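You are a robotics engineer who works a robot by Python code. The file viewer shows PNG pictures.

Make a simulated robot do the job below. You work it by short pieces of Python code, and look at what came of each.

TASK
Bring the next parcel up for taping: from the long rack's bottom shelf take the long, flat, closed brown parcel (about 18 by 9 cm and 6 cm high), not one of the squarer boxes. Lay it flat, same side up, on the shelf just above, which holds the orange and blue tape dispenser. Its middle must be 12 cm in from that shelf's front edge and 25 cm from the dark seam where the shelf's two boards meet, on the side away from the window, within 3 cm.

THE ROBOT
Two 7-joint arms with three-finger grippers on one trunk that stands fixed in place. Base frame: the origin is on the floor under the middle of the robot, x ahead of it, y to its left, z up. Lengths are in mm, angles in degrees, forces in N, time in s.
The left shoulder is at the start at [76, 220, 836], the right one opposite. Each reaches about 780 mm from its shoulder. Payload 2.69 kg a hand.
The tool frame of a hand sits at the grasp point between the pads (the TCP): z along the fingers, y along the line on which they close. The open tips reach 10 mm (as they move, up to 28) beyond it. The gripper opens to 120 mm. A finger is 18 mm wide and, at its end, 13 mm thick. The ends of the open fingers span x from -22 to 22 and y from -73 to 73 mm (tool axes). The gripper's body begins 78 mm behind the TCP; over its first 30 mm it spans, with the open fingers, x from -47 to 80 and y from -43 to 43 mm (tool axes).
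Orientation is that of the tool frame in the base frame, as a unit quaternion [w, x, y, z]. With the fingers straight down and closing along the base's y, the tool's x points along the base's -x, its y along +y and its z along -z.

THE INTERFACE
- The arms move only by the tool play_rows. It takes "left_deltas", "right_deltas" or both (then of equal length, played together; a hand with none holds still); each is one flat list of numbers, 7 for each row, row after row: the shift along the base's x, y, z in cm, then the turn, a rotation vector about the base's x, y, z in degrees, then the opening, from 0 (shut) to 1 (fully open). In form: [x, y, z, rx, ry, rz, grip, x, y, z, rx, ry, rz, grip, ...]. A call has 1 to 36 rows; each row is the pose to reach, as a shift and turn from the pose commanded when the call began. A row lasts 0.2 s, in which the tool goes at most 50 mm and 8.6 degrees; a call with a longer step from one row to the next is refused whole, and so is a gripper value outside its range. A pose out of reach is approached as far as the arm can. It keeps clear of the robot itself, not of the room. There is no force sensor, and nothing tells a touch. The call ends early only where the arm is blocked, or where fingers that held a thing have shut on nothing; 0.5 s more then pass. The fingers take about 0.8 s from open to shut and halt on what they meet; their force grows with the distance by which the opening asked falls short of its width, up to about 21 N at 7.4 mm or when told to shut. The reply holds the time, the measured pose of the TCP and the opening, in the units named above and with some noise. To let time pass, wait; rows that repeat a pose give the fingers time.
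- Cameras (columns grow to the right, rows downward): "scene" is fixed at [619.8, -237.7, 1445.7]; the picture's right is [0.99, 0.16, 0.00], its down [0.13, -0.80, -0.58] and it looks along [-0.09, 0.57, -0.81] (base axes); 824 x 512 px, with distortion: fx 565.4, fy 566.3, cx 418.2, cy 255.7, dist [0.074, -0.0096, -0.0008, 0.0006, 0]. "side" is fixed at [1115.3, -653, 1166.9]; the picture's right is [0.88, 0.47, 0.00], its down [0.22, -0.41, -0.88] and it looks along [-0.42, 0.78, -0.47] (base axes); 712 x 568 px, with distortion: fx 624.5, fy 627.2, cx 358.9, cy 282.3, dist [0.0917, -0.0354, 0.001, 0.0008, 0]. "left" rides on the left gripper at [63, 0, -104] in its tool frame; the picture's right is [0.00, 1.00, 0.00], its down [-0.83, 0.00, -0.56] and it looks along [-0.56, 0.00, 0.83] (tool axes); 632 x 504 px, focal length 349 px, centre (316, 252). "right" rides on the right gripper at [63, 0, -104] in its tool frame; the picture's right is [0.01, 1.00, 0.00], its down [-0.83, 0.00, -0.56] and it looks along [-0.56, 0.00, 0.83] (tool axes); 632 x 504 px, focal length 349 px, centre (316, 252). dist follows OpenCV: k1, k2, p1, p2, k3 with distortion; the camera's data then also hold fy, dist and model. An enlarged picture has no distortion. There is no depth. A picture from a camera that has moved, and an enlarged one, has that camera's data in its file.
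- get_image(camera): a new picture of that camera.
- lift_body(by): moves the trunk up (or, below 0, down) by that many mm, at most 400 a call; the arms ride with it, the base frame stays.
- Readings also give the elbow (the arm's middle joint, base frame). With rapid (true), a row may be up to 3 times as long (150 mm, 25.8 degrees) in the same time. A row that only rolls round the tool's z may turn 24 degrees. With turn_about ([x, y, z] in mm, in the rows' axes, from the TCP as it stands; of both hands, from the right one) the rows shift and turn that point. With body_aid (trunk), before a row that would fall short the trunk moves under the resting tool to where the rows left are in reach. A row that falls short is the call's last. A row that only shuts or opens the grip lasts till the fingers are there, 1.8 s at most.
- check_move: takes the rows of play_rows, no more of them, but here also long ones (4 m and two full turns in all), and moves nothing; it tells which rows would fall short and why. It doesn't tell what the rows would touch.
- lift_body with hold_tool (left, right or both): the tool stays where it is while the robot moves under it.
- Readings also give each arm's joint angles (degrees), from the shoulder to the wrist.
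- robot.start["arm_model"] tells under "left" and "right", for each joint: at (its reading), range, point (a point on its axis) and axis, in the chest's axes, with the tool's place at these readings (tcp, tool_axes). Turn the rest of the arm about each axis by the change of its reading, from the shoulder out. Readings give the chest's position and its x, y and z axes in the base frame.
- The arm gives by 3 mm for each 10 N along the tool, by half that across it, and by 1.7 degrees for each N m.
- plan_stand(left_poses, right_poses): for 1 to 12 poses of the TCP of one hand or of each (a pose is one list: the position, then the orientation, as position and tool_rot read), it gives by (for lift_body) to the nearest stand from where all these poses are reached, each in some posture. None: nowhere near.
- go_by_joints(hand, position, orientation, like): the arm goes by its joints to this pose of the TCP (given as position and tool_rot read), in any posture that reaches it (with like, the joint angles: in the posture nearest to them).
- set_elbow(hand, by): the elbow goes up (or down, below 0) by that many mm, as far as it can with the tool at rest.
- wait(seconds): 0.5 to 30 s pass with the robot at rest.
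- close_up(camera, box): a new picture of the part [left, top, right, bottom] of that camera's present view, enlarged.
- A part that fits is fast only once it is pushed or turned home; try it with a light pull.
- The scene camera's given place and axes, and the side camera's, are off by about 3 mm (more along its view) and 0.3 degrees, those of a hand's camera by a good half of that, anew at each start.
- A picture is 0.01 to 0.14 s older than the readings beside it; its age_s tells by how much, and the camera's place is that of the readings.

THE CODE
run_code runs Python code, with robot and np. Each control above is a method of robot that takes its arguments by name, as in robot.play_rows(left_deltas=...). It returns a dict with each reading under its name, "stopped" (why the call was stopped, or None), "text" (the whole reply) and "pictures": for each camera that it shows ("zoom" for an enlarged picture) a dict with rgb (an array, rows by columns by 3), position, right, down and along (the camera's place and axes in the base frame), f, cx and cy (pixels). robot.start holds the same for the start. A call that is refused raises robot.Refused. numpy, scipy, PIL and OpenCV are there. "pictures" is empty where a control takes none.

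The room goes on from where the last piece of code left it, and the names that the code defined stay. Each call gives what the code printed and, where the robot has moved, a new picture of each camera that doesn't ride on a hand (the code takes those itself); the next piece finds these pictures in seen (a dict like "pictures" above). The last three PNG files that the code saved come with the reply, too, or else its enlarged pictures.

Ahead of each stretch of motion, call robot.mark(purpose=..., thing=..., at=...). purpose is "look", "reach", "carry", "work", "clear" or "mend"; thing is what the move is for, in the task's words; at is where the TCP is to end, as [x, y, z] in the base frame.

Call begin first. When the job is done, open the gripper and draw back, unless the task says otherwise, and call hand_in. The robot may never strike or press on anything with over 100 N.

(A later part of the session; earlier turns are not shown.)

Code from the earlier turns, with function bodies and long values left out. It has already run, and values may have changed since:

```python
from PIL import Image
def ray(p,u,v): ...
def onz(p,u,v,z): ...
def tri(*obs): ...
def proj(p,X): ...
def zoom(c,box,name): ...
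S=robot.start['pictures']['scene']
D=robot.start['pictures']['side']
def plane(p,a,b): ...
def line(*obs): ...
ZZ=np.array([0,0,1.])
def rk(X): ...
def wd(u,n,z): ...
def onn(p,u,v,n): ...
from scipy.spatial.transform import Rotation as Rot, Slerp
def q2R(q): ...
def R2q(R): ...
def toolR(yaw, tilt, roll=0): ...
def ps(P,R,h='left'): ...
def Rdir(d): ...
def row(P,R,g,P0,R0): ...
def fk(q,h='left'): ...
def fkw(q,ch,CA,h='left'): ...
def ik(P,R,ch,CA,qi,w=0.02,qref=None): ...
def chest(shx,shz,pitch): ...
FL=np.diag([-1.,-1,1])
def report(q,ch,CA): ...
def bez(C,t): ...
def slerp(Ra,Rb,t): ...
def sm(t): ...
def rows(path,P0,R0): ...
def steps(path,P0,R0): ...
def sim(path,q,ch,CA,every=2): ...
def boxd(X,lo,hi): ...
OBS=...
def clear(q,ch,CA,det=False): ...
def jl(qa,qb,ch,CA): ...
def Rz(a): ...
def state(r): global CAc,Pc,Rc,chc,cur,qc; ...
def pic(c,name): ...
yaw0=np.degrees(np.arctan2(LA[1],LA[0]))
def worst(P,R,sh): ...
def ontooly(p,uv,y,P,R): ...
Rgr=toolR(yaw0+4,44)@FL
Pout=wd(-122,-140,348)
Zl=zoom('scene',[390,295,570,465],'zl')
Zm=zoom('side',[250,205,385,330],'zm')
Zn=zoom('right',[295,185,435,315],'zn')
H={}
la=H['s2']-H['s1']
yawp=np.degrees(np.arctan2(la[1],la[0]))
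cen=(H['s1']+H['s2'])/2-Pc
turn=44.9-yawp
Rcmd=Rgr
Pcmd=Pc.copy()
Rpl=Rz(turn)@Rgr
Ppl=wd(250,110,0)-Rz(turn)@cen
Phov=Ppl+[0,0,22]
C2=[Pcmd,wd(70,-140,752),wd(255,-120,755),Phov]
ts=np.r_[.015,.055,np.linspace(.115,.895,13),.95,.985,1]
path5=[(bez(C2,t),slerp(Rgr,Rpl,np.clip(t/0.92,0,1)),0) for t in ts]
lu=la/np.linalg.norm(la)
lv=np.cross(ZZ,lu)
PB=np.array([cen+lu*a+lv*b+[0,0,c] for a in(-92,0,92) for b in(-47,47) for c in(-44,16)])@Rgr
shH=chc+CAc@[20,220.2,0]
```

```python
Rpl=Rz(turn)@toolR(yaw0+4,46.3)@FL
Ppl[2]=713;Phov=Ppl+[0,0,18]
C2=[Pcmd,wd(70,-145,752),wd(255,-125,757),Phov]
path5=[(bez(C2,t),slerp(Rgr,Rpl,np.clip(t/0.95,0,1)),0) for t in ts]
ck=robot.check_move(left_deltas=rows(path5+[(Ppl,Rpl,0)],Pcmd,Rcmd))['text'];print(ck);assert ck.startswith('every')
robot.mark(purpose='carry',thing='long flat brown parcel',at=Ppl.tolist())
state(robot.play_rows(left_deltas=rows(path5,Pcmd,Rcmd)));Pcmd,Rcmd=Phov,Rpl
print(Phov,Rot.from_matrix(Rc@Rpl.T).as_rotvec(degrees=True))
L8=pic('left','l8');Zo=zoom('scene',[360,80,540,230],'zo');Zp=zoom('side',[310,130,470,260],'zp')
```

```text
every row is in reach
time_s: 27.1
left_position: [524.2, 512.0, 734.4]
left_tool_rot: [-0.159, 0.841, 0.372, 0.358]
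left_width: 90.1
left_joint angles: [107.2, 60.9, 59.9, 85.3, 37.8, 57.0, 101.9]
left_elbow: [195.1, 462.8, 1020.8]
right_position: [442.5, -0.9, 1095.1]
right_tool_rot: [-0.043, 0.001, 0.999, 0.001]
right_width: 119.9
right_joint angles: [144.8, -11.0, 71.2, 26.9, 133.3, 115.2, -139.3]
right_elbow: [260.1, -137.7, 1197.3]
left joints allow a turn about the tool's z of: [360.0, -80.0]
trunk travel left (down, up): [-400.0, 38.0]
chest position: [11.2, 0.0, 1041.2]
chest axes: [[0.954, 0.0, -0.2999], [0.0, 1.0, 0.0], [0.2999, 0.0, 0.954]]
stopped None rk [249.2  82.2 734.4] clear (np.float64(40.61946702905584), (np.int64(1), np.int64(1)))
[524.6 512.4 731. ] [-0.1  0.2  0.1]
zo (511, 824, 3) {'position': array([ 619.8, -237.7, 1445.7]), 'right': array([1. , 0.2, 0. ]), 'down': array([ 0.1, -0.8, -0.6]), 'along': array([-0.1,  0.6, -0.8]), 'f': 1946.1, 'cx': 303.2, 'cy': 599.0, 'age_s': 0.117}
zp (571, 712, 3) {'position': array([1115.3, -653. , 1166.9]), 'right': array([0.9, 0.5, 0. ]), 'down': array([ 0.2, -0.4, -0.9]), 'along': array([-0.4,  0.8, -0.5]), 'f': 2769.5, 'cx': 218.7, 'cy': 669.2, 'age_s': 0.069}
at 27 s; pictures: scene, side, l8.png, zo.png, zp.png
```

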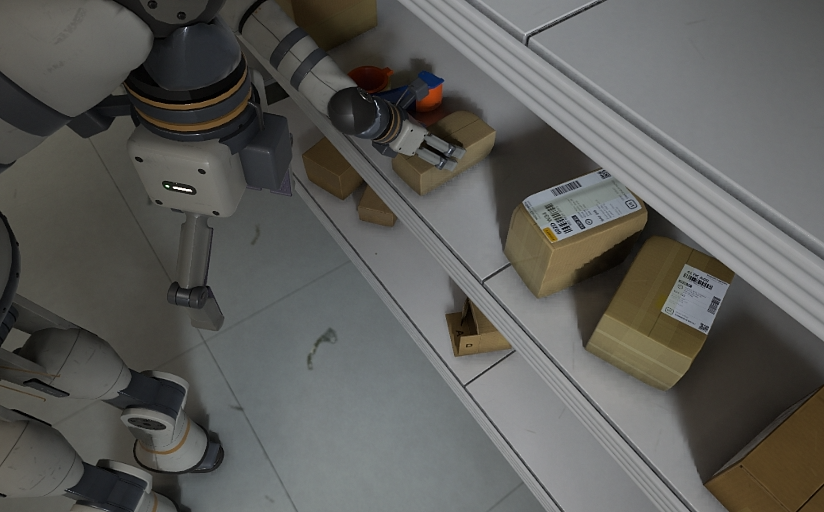

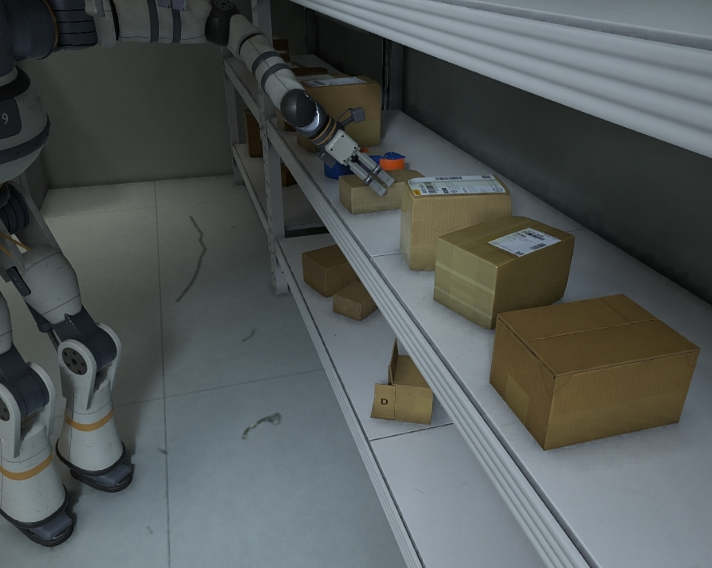

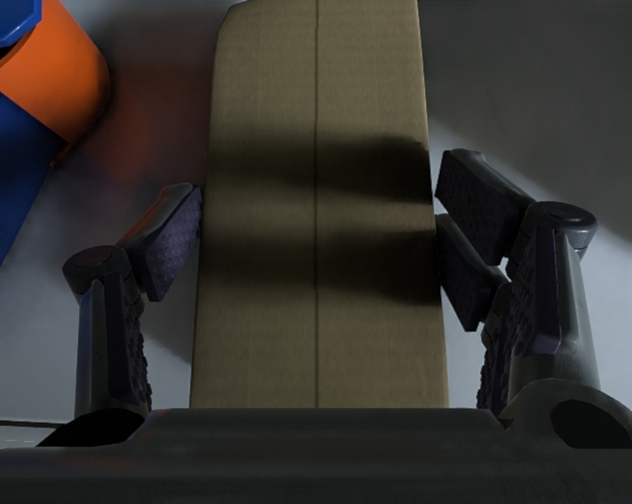

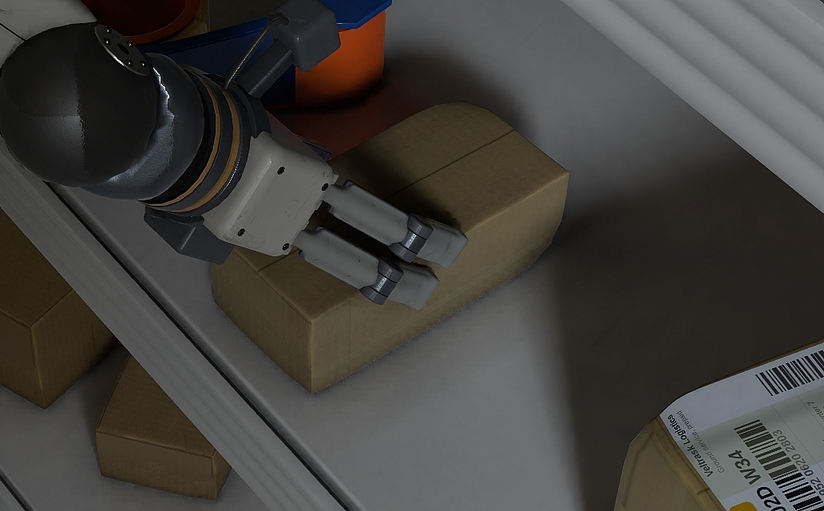

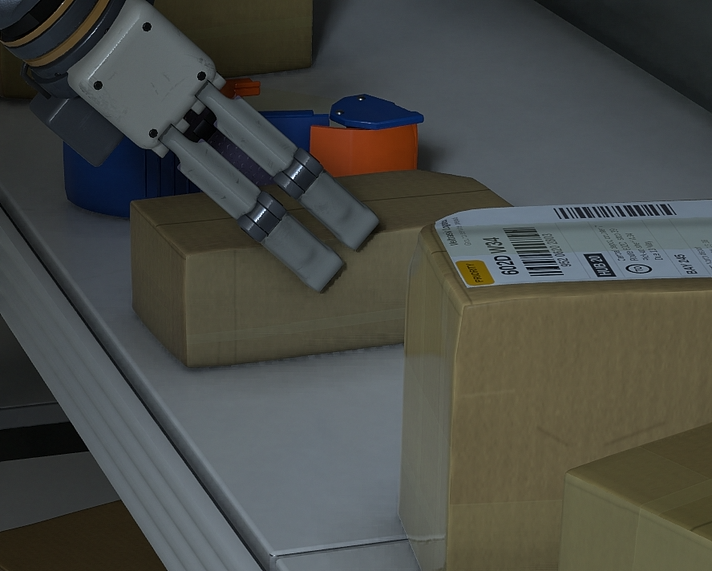

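```python
J={}
for k,o in {'A':[(Zo,311,320),(Zp,184,252)],'Ab':[(Zo,311,393),(Zp,188,367)],'s1':[(Zo,258,271),(Zp,157,225)],'s2':[(Zo,516,130),(Zp,488,190)]}.items():
    J[k],e=tri(*o);print(k,J[k],rk(J[k]),e)
zt=J['s1'][2]
print('D',rk(onz(Zo,569,172,zt)),'B',rk(onz(Zp,131,201,zt)))
for uv in ((316,400),(317,5),(192,400),(447,400),(206,160),(430,160)): print(uv,rk(onz(L8,*uv,zt)))
print('centre',rk((J['s1']+J['s2'])/2))
Zq=zoom('side',[330,160,420,230],'zq');Zr=zoom('scene',[385,105,505,200],'zr');L9=pic('left','l9')
```

```text
A [512.5 435.3 731.9] [203.1  19.7 731.9] [0.1, 0.1]
Ab [512.1 439.2 672.6] [206.2  22.2 672.6] [0.1, 0.1]
s1 [480.1 466.4 730.6] [248.   18.7 730.6] [0.2, 0.2]
s2 [599.4 594.8 730.1] [254.7 193.9 730.1] [0.6, 0.6]
D [212.1 196.2 730.6] B [287.2  16.4 730.6]
(316, 400) [243.9  28.9 730.6]
(317, 5) [250.6 184.1 730.6]
(192, 400) [284.1  27.1 730.6]
(447, 400) [201.7  30.9 730.6]
(206, 160) [289.2 111.6 730.6]
(430, 160) [205.  115.2 730.6]
centre [251.4 106.3 730.3]
zq (571, 712, 3) {'position': array([1115.3, -653. , 1166.9]), 'right': array([0.9, 0.5, 0. ]), 'down': array([ 0.2, -0.4, -0.9]), 'along': array([-0.4,  0.8, -0.5]), 'f': 4948.8, 'cx': 228.7, 'cy': 972.5, 'age_s': 0.069}
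zr (511, 824, 3) {'position': array([ 619.8, -237.7, 1445.7]), 'right': array([1. , 0.2, 0. ]), 'down': array([ 0.1, -0.8, -0.6]), 'along': array([-0.1,  0.6, -0.8]), 'f': 3068.9, 'cx': 267.1, 'cy': 811.8, 'age_s': 0.117}
at 27 s; pictures: zq.png, zr.png, l9.png
```

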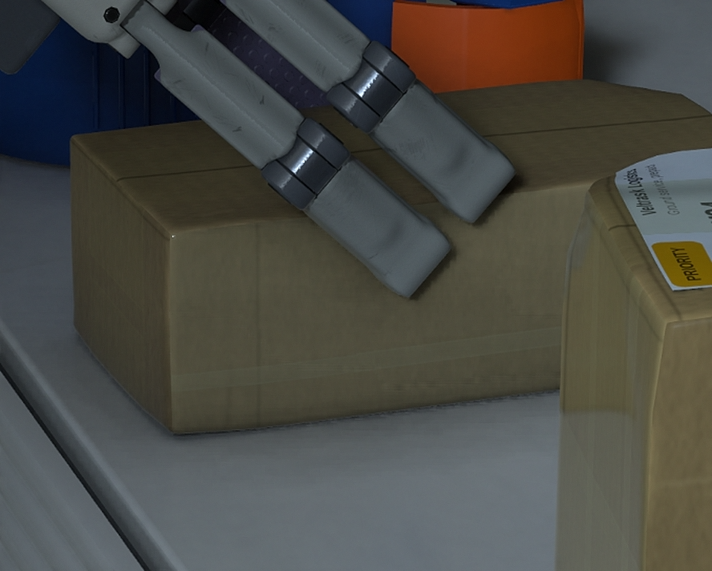

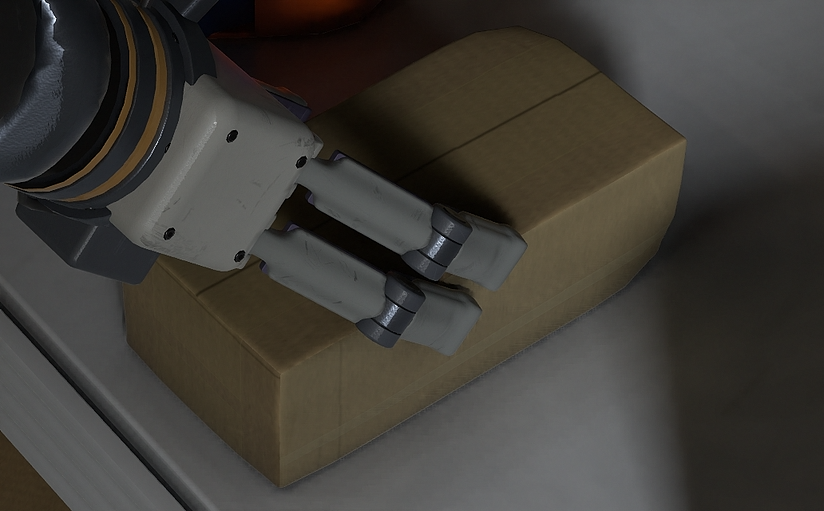

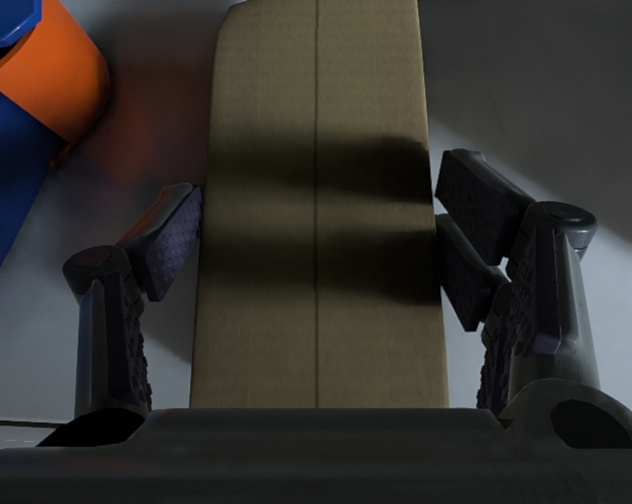

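```python
Pb=wd(245,-85,795)
path6=[(Pcmd,Rpl,1)]+[(bez([Pcmd,wd(248,40,785),Pb],t),Rpl,1) for t in (.08,.24,.44,.63,.8,.93,1)]
ck=robot.check_move(left_deltas=rows(path6,Pcmd,Rcmd))['text'];print(ck,steps(path6,Pcmd,Rcmd),[worst(P,R,shH) for P,R,g in path6]);assert ck.startswith('every')
robot.mark(purpose='clear',thing='long flat brown parcel',at=Pb.tolist())
state(robot.play_rows(left_deltas=rows(path6,Pcmd,Rcmd)));Pcmd=Pb
L10=pic('left','l10');Zs=zoom('scene',[360,80,540,230],'zs');Zt=zoom('side',[310,130,470,260],'zt')
```

```text
every row is in reach (np.float64(35.378710247270945), np.float64(0.0)) [(450, 83, 30), (441, 84, 20), (421, 87, 25), (392, 98, 35), (360, 115, 50), (329, 125, 65), (303, 124, 65), (290, 124, 65)]
time_s: 29.8
left_position: [411.2, 390.9, 798.2]
left_tool_rot: [-0.159, 0.841, 0.372, 0.359]
left_width: 119.6
left_joint angles: [116.1, 69.0, 60.2, 129.7, 35.2, 90.5, 116.6]
left_elbow: [157.1, 484.3, 1041.9]
right_position: [442.5, -0.8, 1095.3]
right_tool_rot: [-0.043, 0.001, 0.999, 0.001]
right_width: 119.9
right_joint angles: [144.8, -11.0, 71.2, 26.9, 133.3, 115.2, -139.3]
right_elbow: [260.1, -137.7, 1197.3]
left joints allow a turn about the tool's z of: [360.0, -60.0]
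trunk travel left (down, up): [-400.0, 38.0]
chest position: [11.3, 0.1, 1041.2]
chest axes: [[0.9539, 0.0, -0.3001], [0.0, 1.0, -0.0001], [0.3001, 0.0001, 0.9539]]
stopped None rk [243.2 -83.4 798.2] clear (np.float64(114.70634533720383), (np.int64(2), np.int64(22)))
zs (511, 824, 3) {'position': array([ 619.8, -237.7, 1445.7]), 'right': array([1. , 0.2, 0. ]), 'down': array([ 0.1, -0.8, -0.6]), 'along': array([-0.1,  0.6, -0.8]), 'f': 1946.1, 'cx': 303.2, 'cy': 599.0, 'age_s': 0.087}
zt (571, 712, 3) {'position': array([1115.3, -653. , 1166.9]), 'right': array([0.9, 0.5, 0. ]), 'down': array([ 0.2, -0.4, -0.9]), 'along': array([-0.4,  0.8, -0.5]), 'f': 2769.5, 'cx': 218.7, 'cy': 669.2, 'age_s': 0.106}
at 30 s; pictures: scene, side, l10.png, zs.png, zt.png
```

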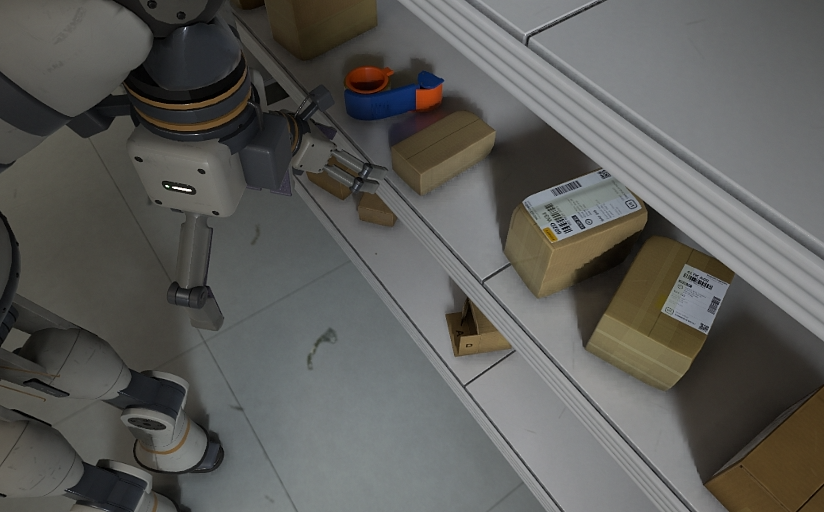

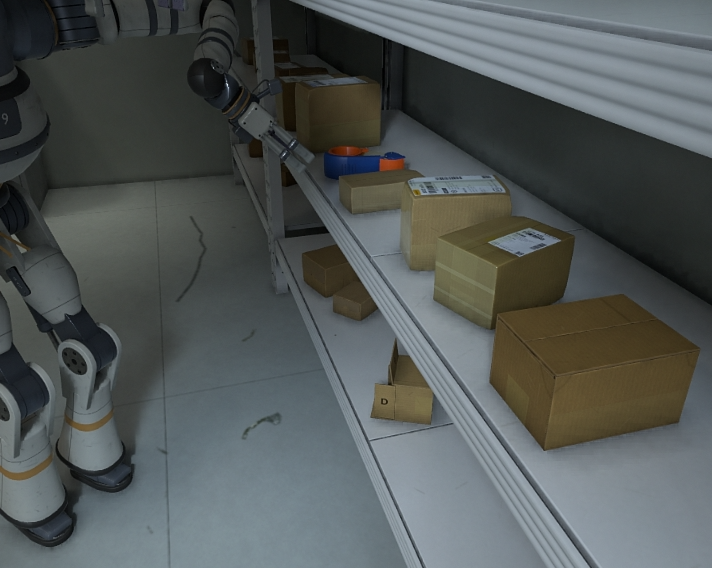

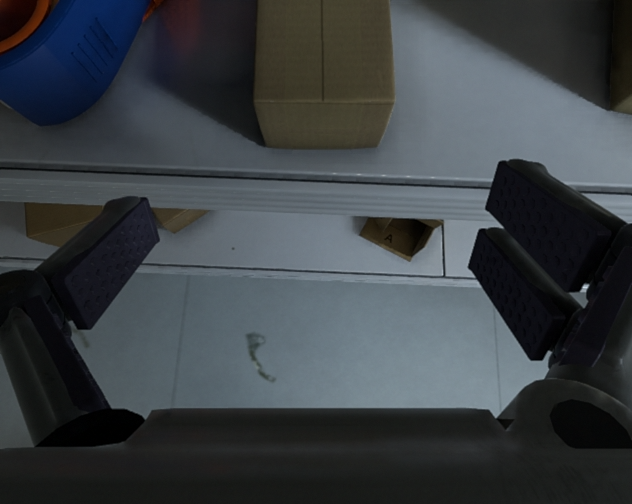

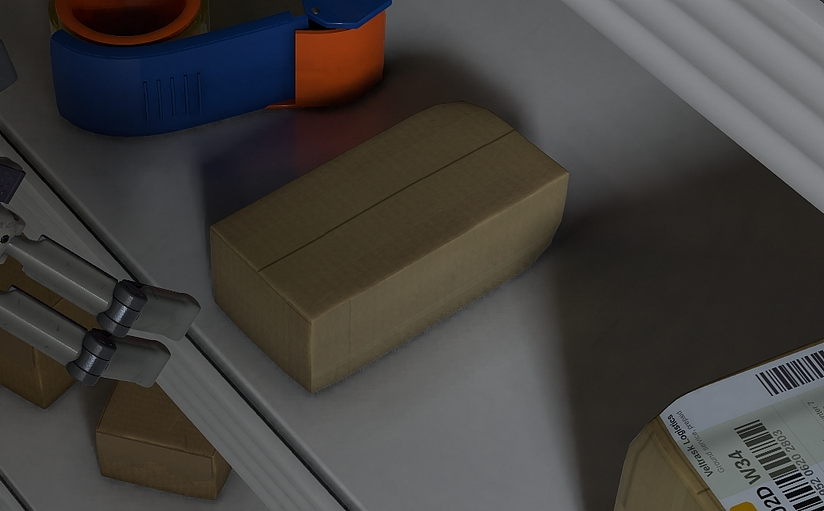

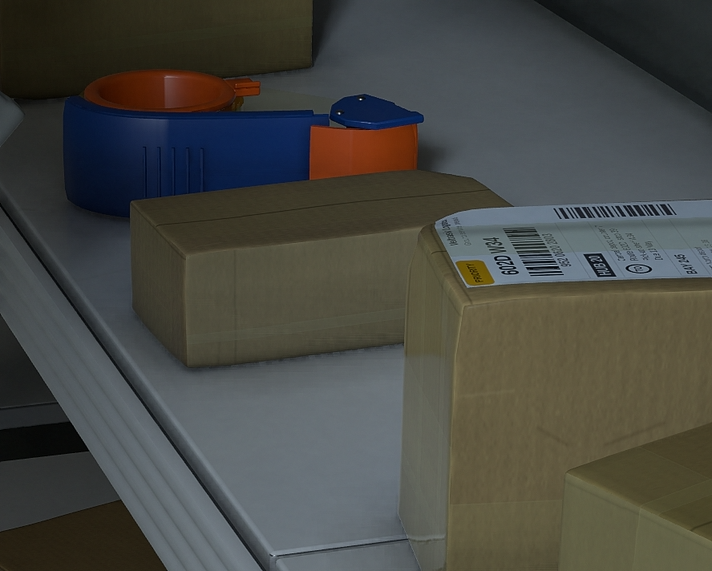

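```python
a1,e1=tri((Zs,258,271),(Zt,157,225),(L10,323,101));a2,e2=tri((Zs,516,130),(Zt,488,190))
print(rk(a1),e1,rk(a2),e2,'middle',rk((a1+a2)/2),'by corners',rk((onz(Zs,211,228,730.5)+onz(Zs,569,172,730.5))/2))
print('board edge',rk(onz(L10,320,177,669)),'beam front',rk(onz(L10,320,191,662)))
Image.fromarray(np.hstack([(S['rgb']//2+seen['scene']['rgb']//2)[:,250:],(D['rgb']//2+seen['side']['rgb']//2)[40:552,230:]])).save('cmp.png')
```

```text
[244.4  17.2 732.6] [1.5, 0.9, 0.9] [254.7 193.9 730.1] [0.6, 0.6] middle [249.6 105.5 731.3] by corners [250.1 106.4 730.5]
board edge [244.1  -2.7 669. ] beam front [243.7 -11.1 662. ]
at 30 s; pictures: cmp.png
```

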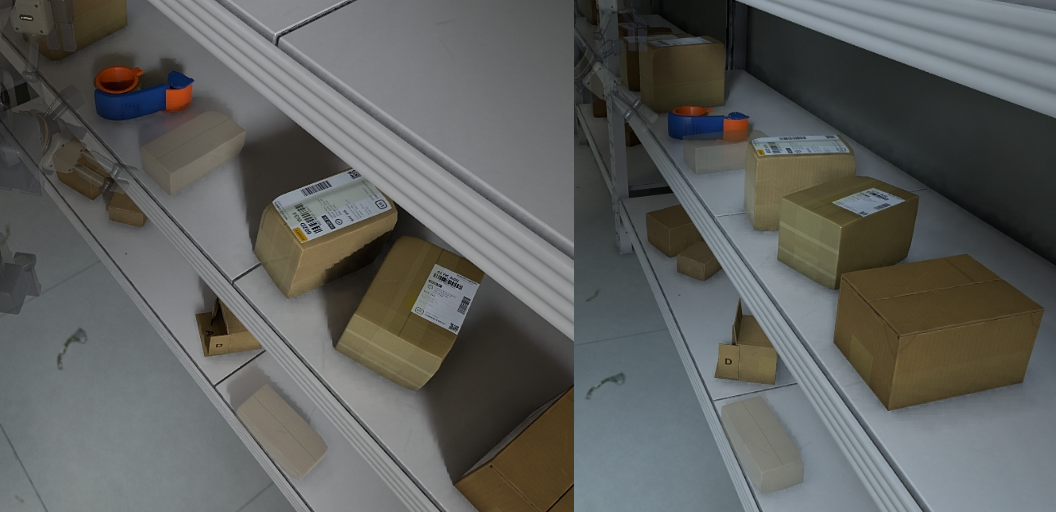

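Request:
hand_in()

```text
Handed in.
```

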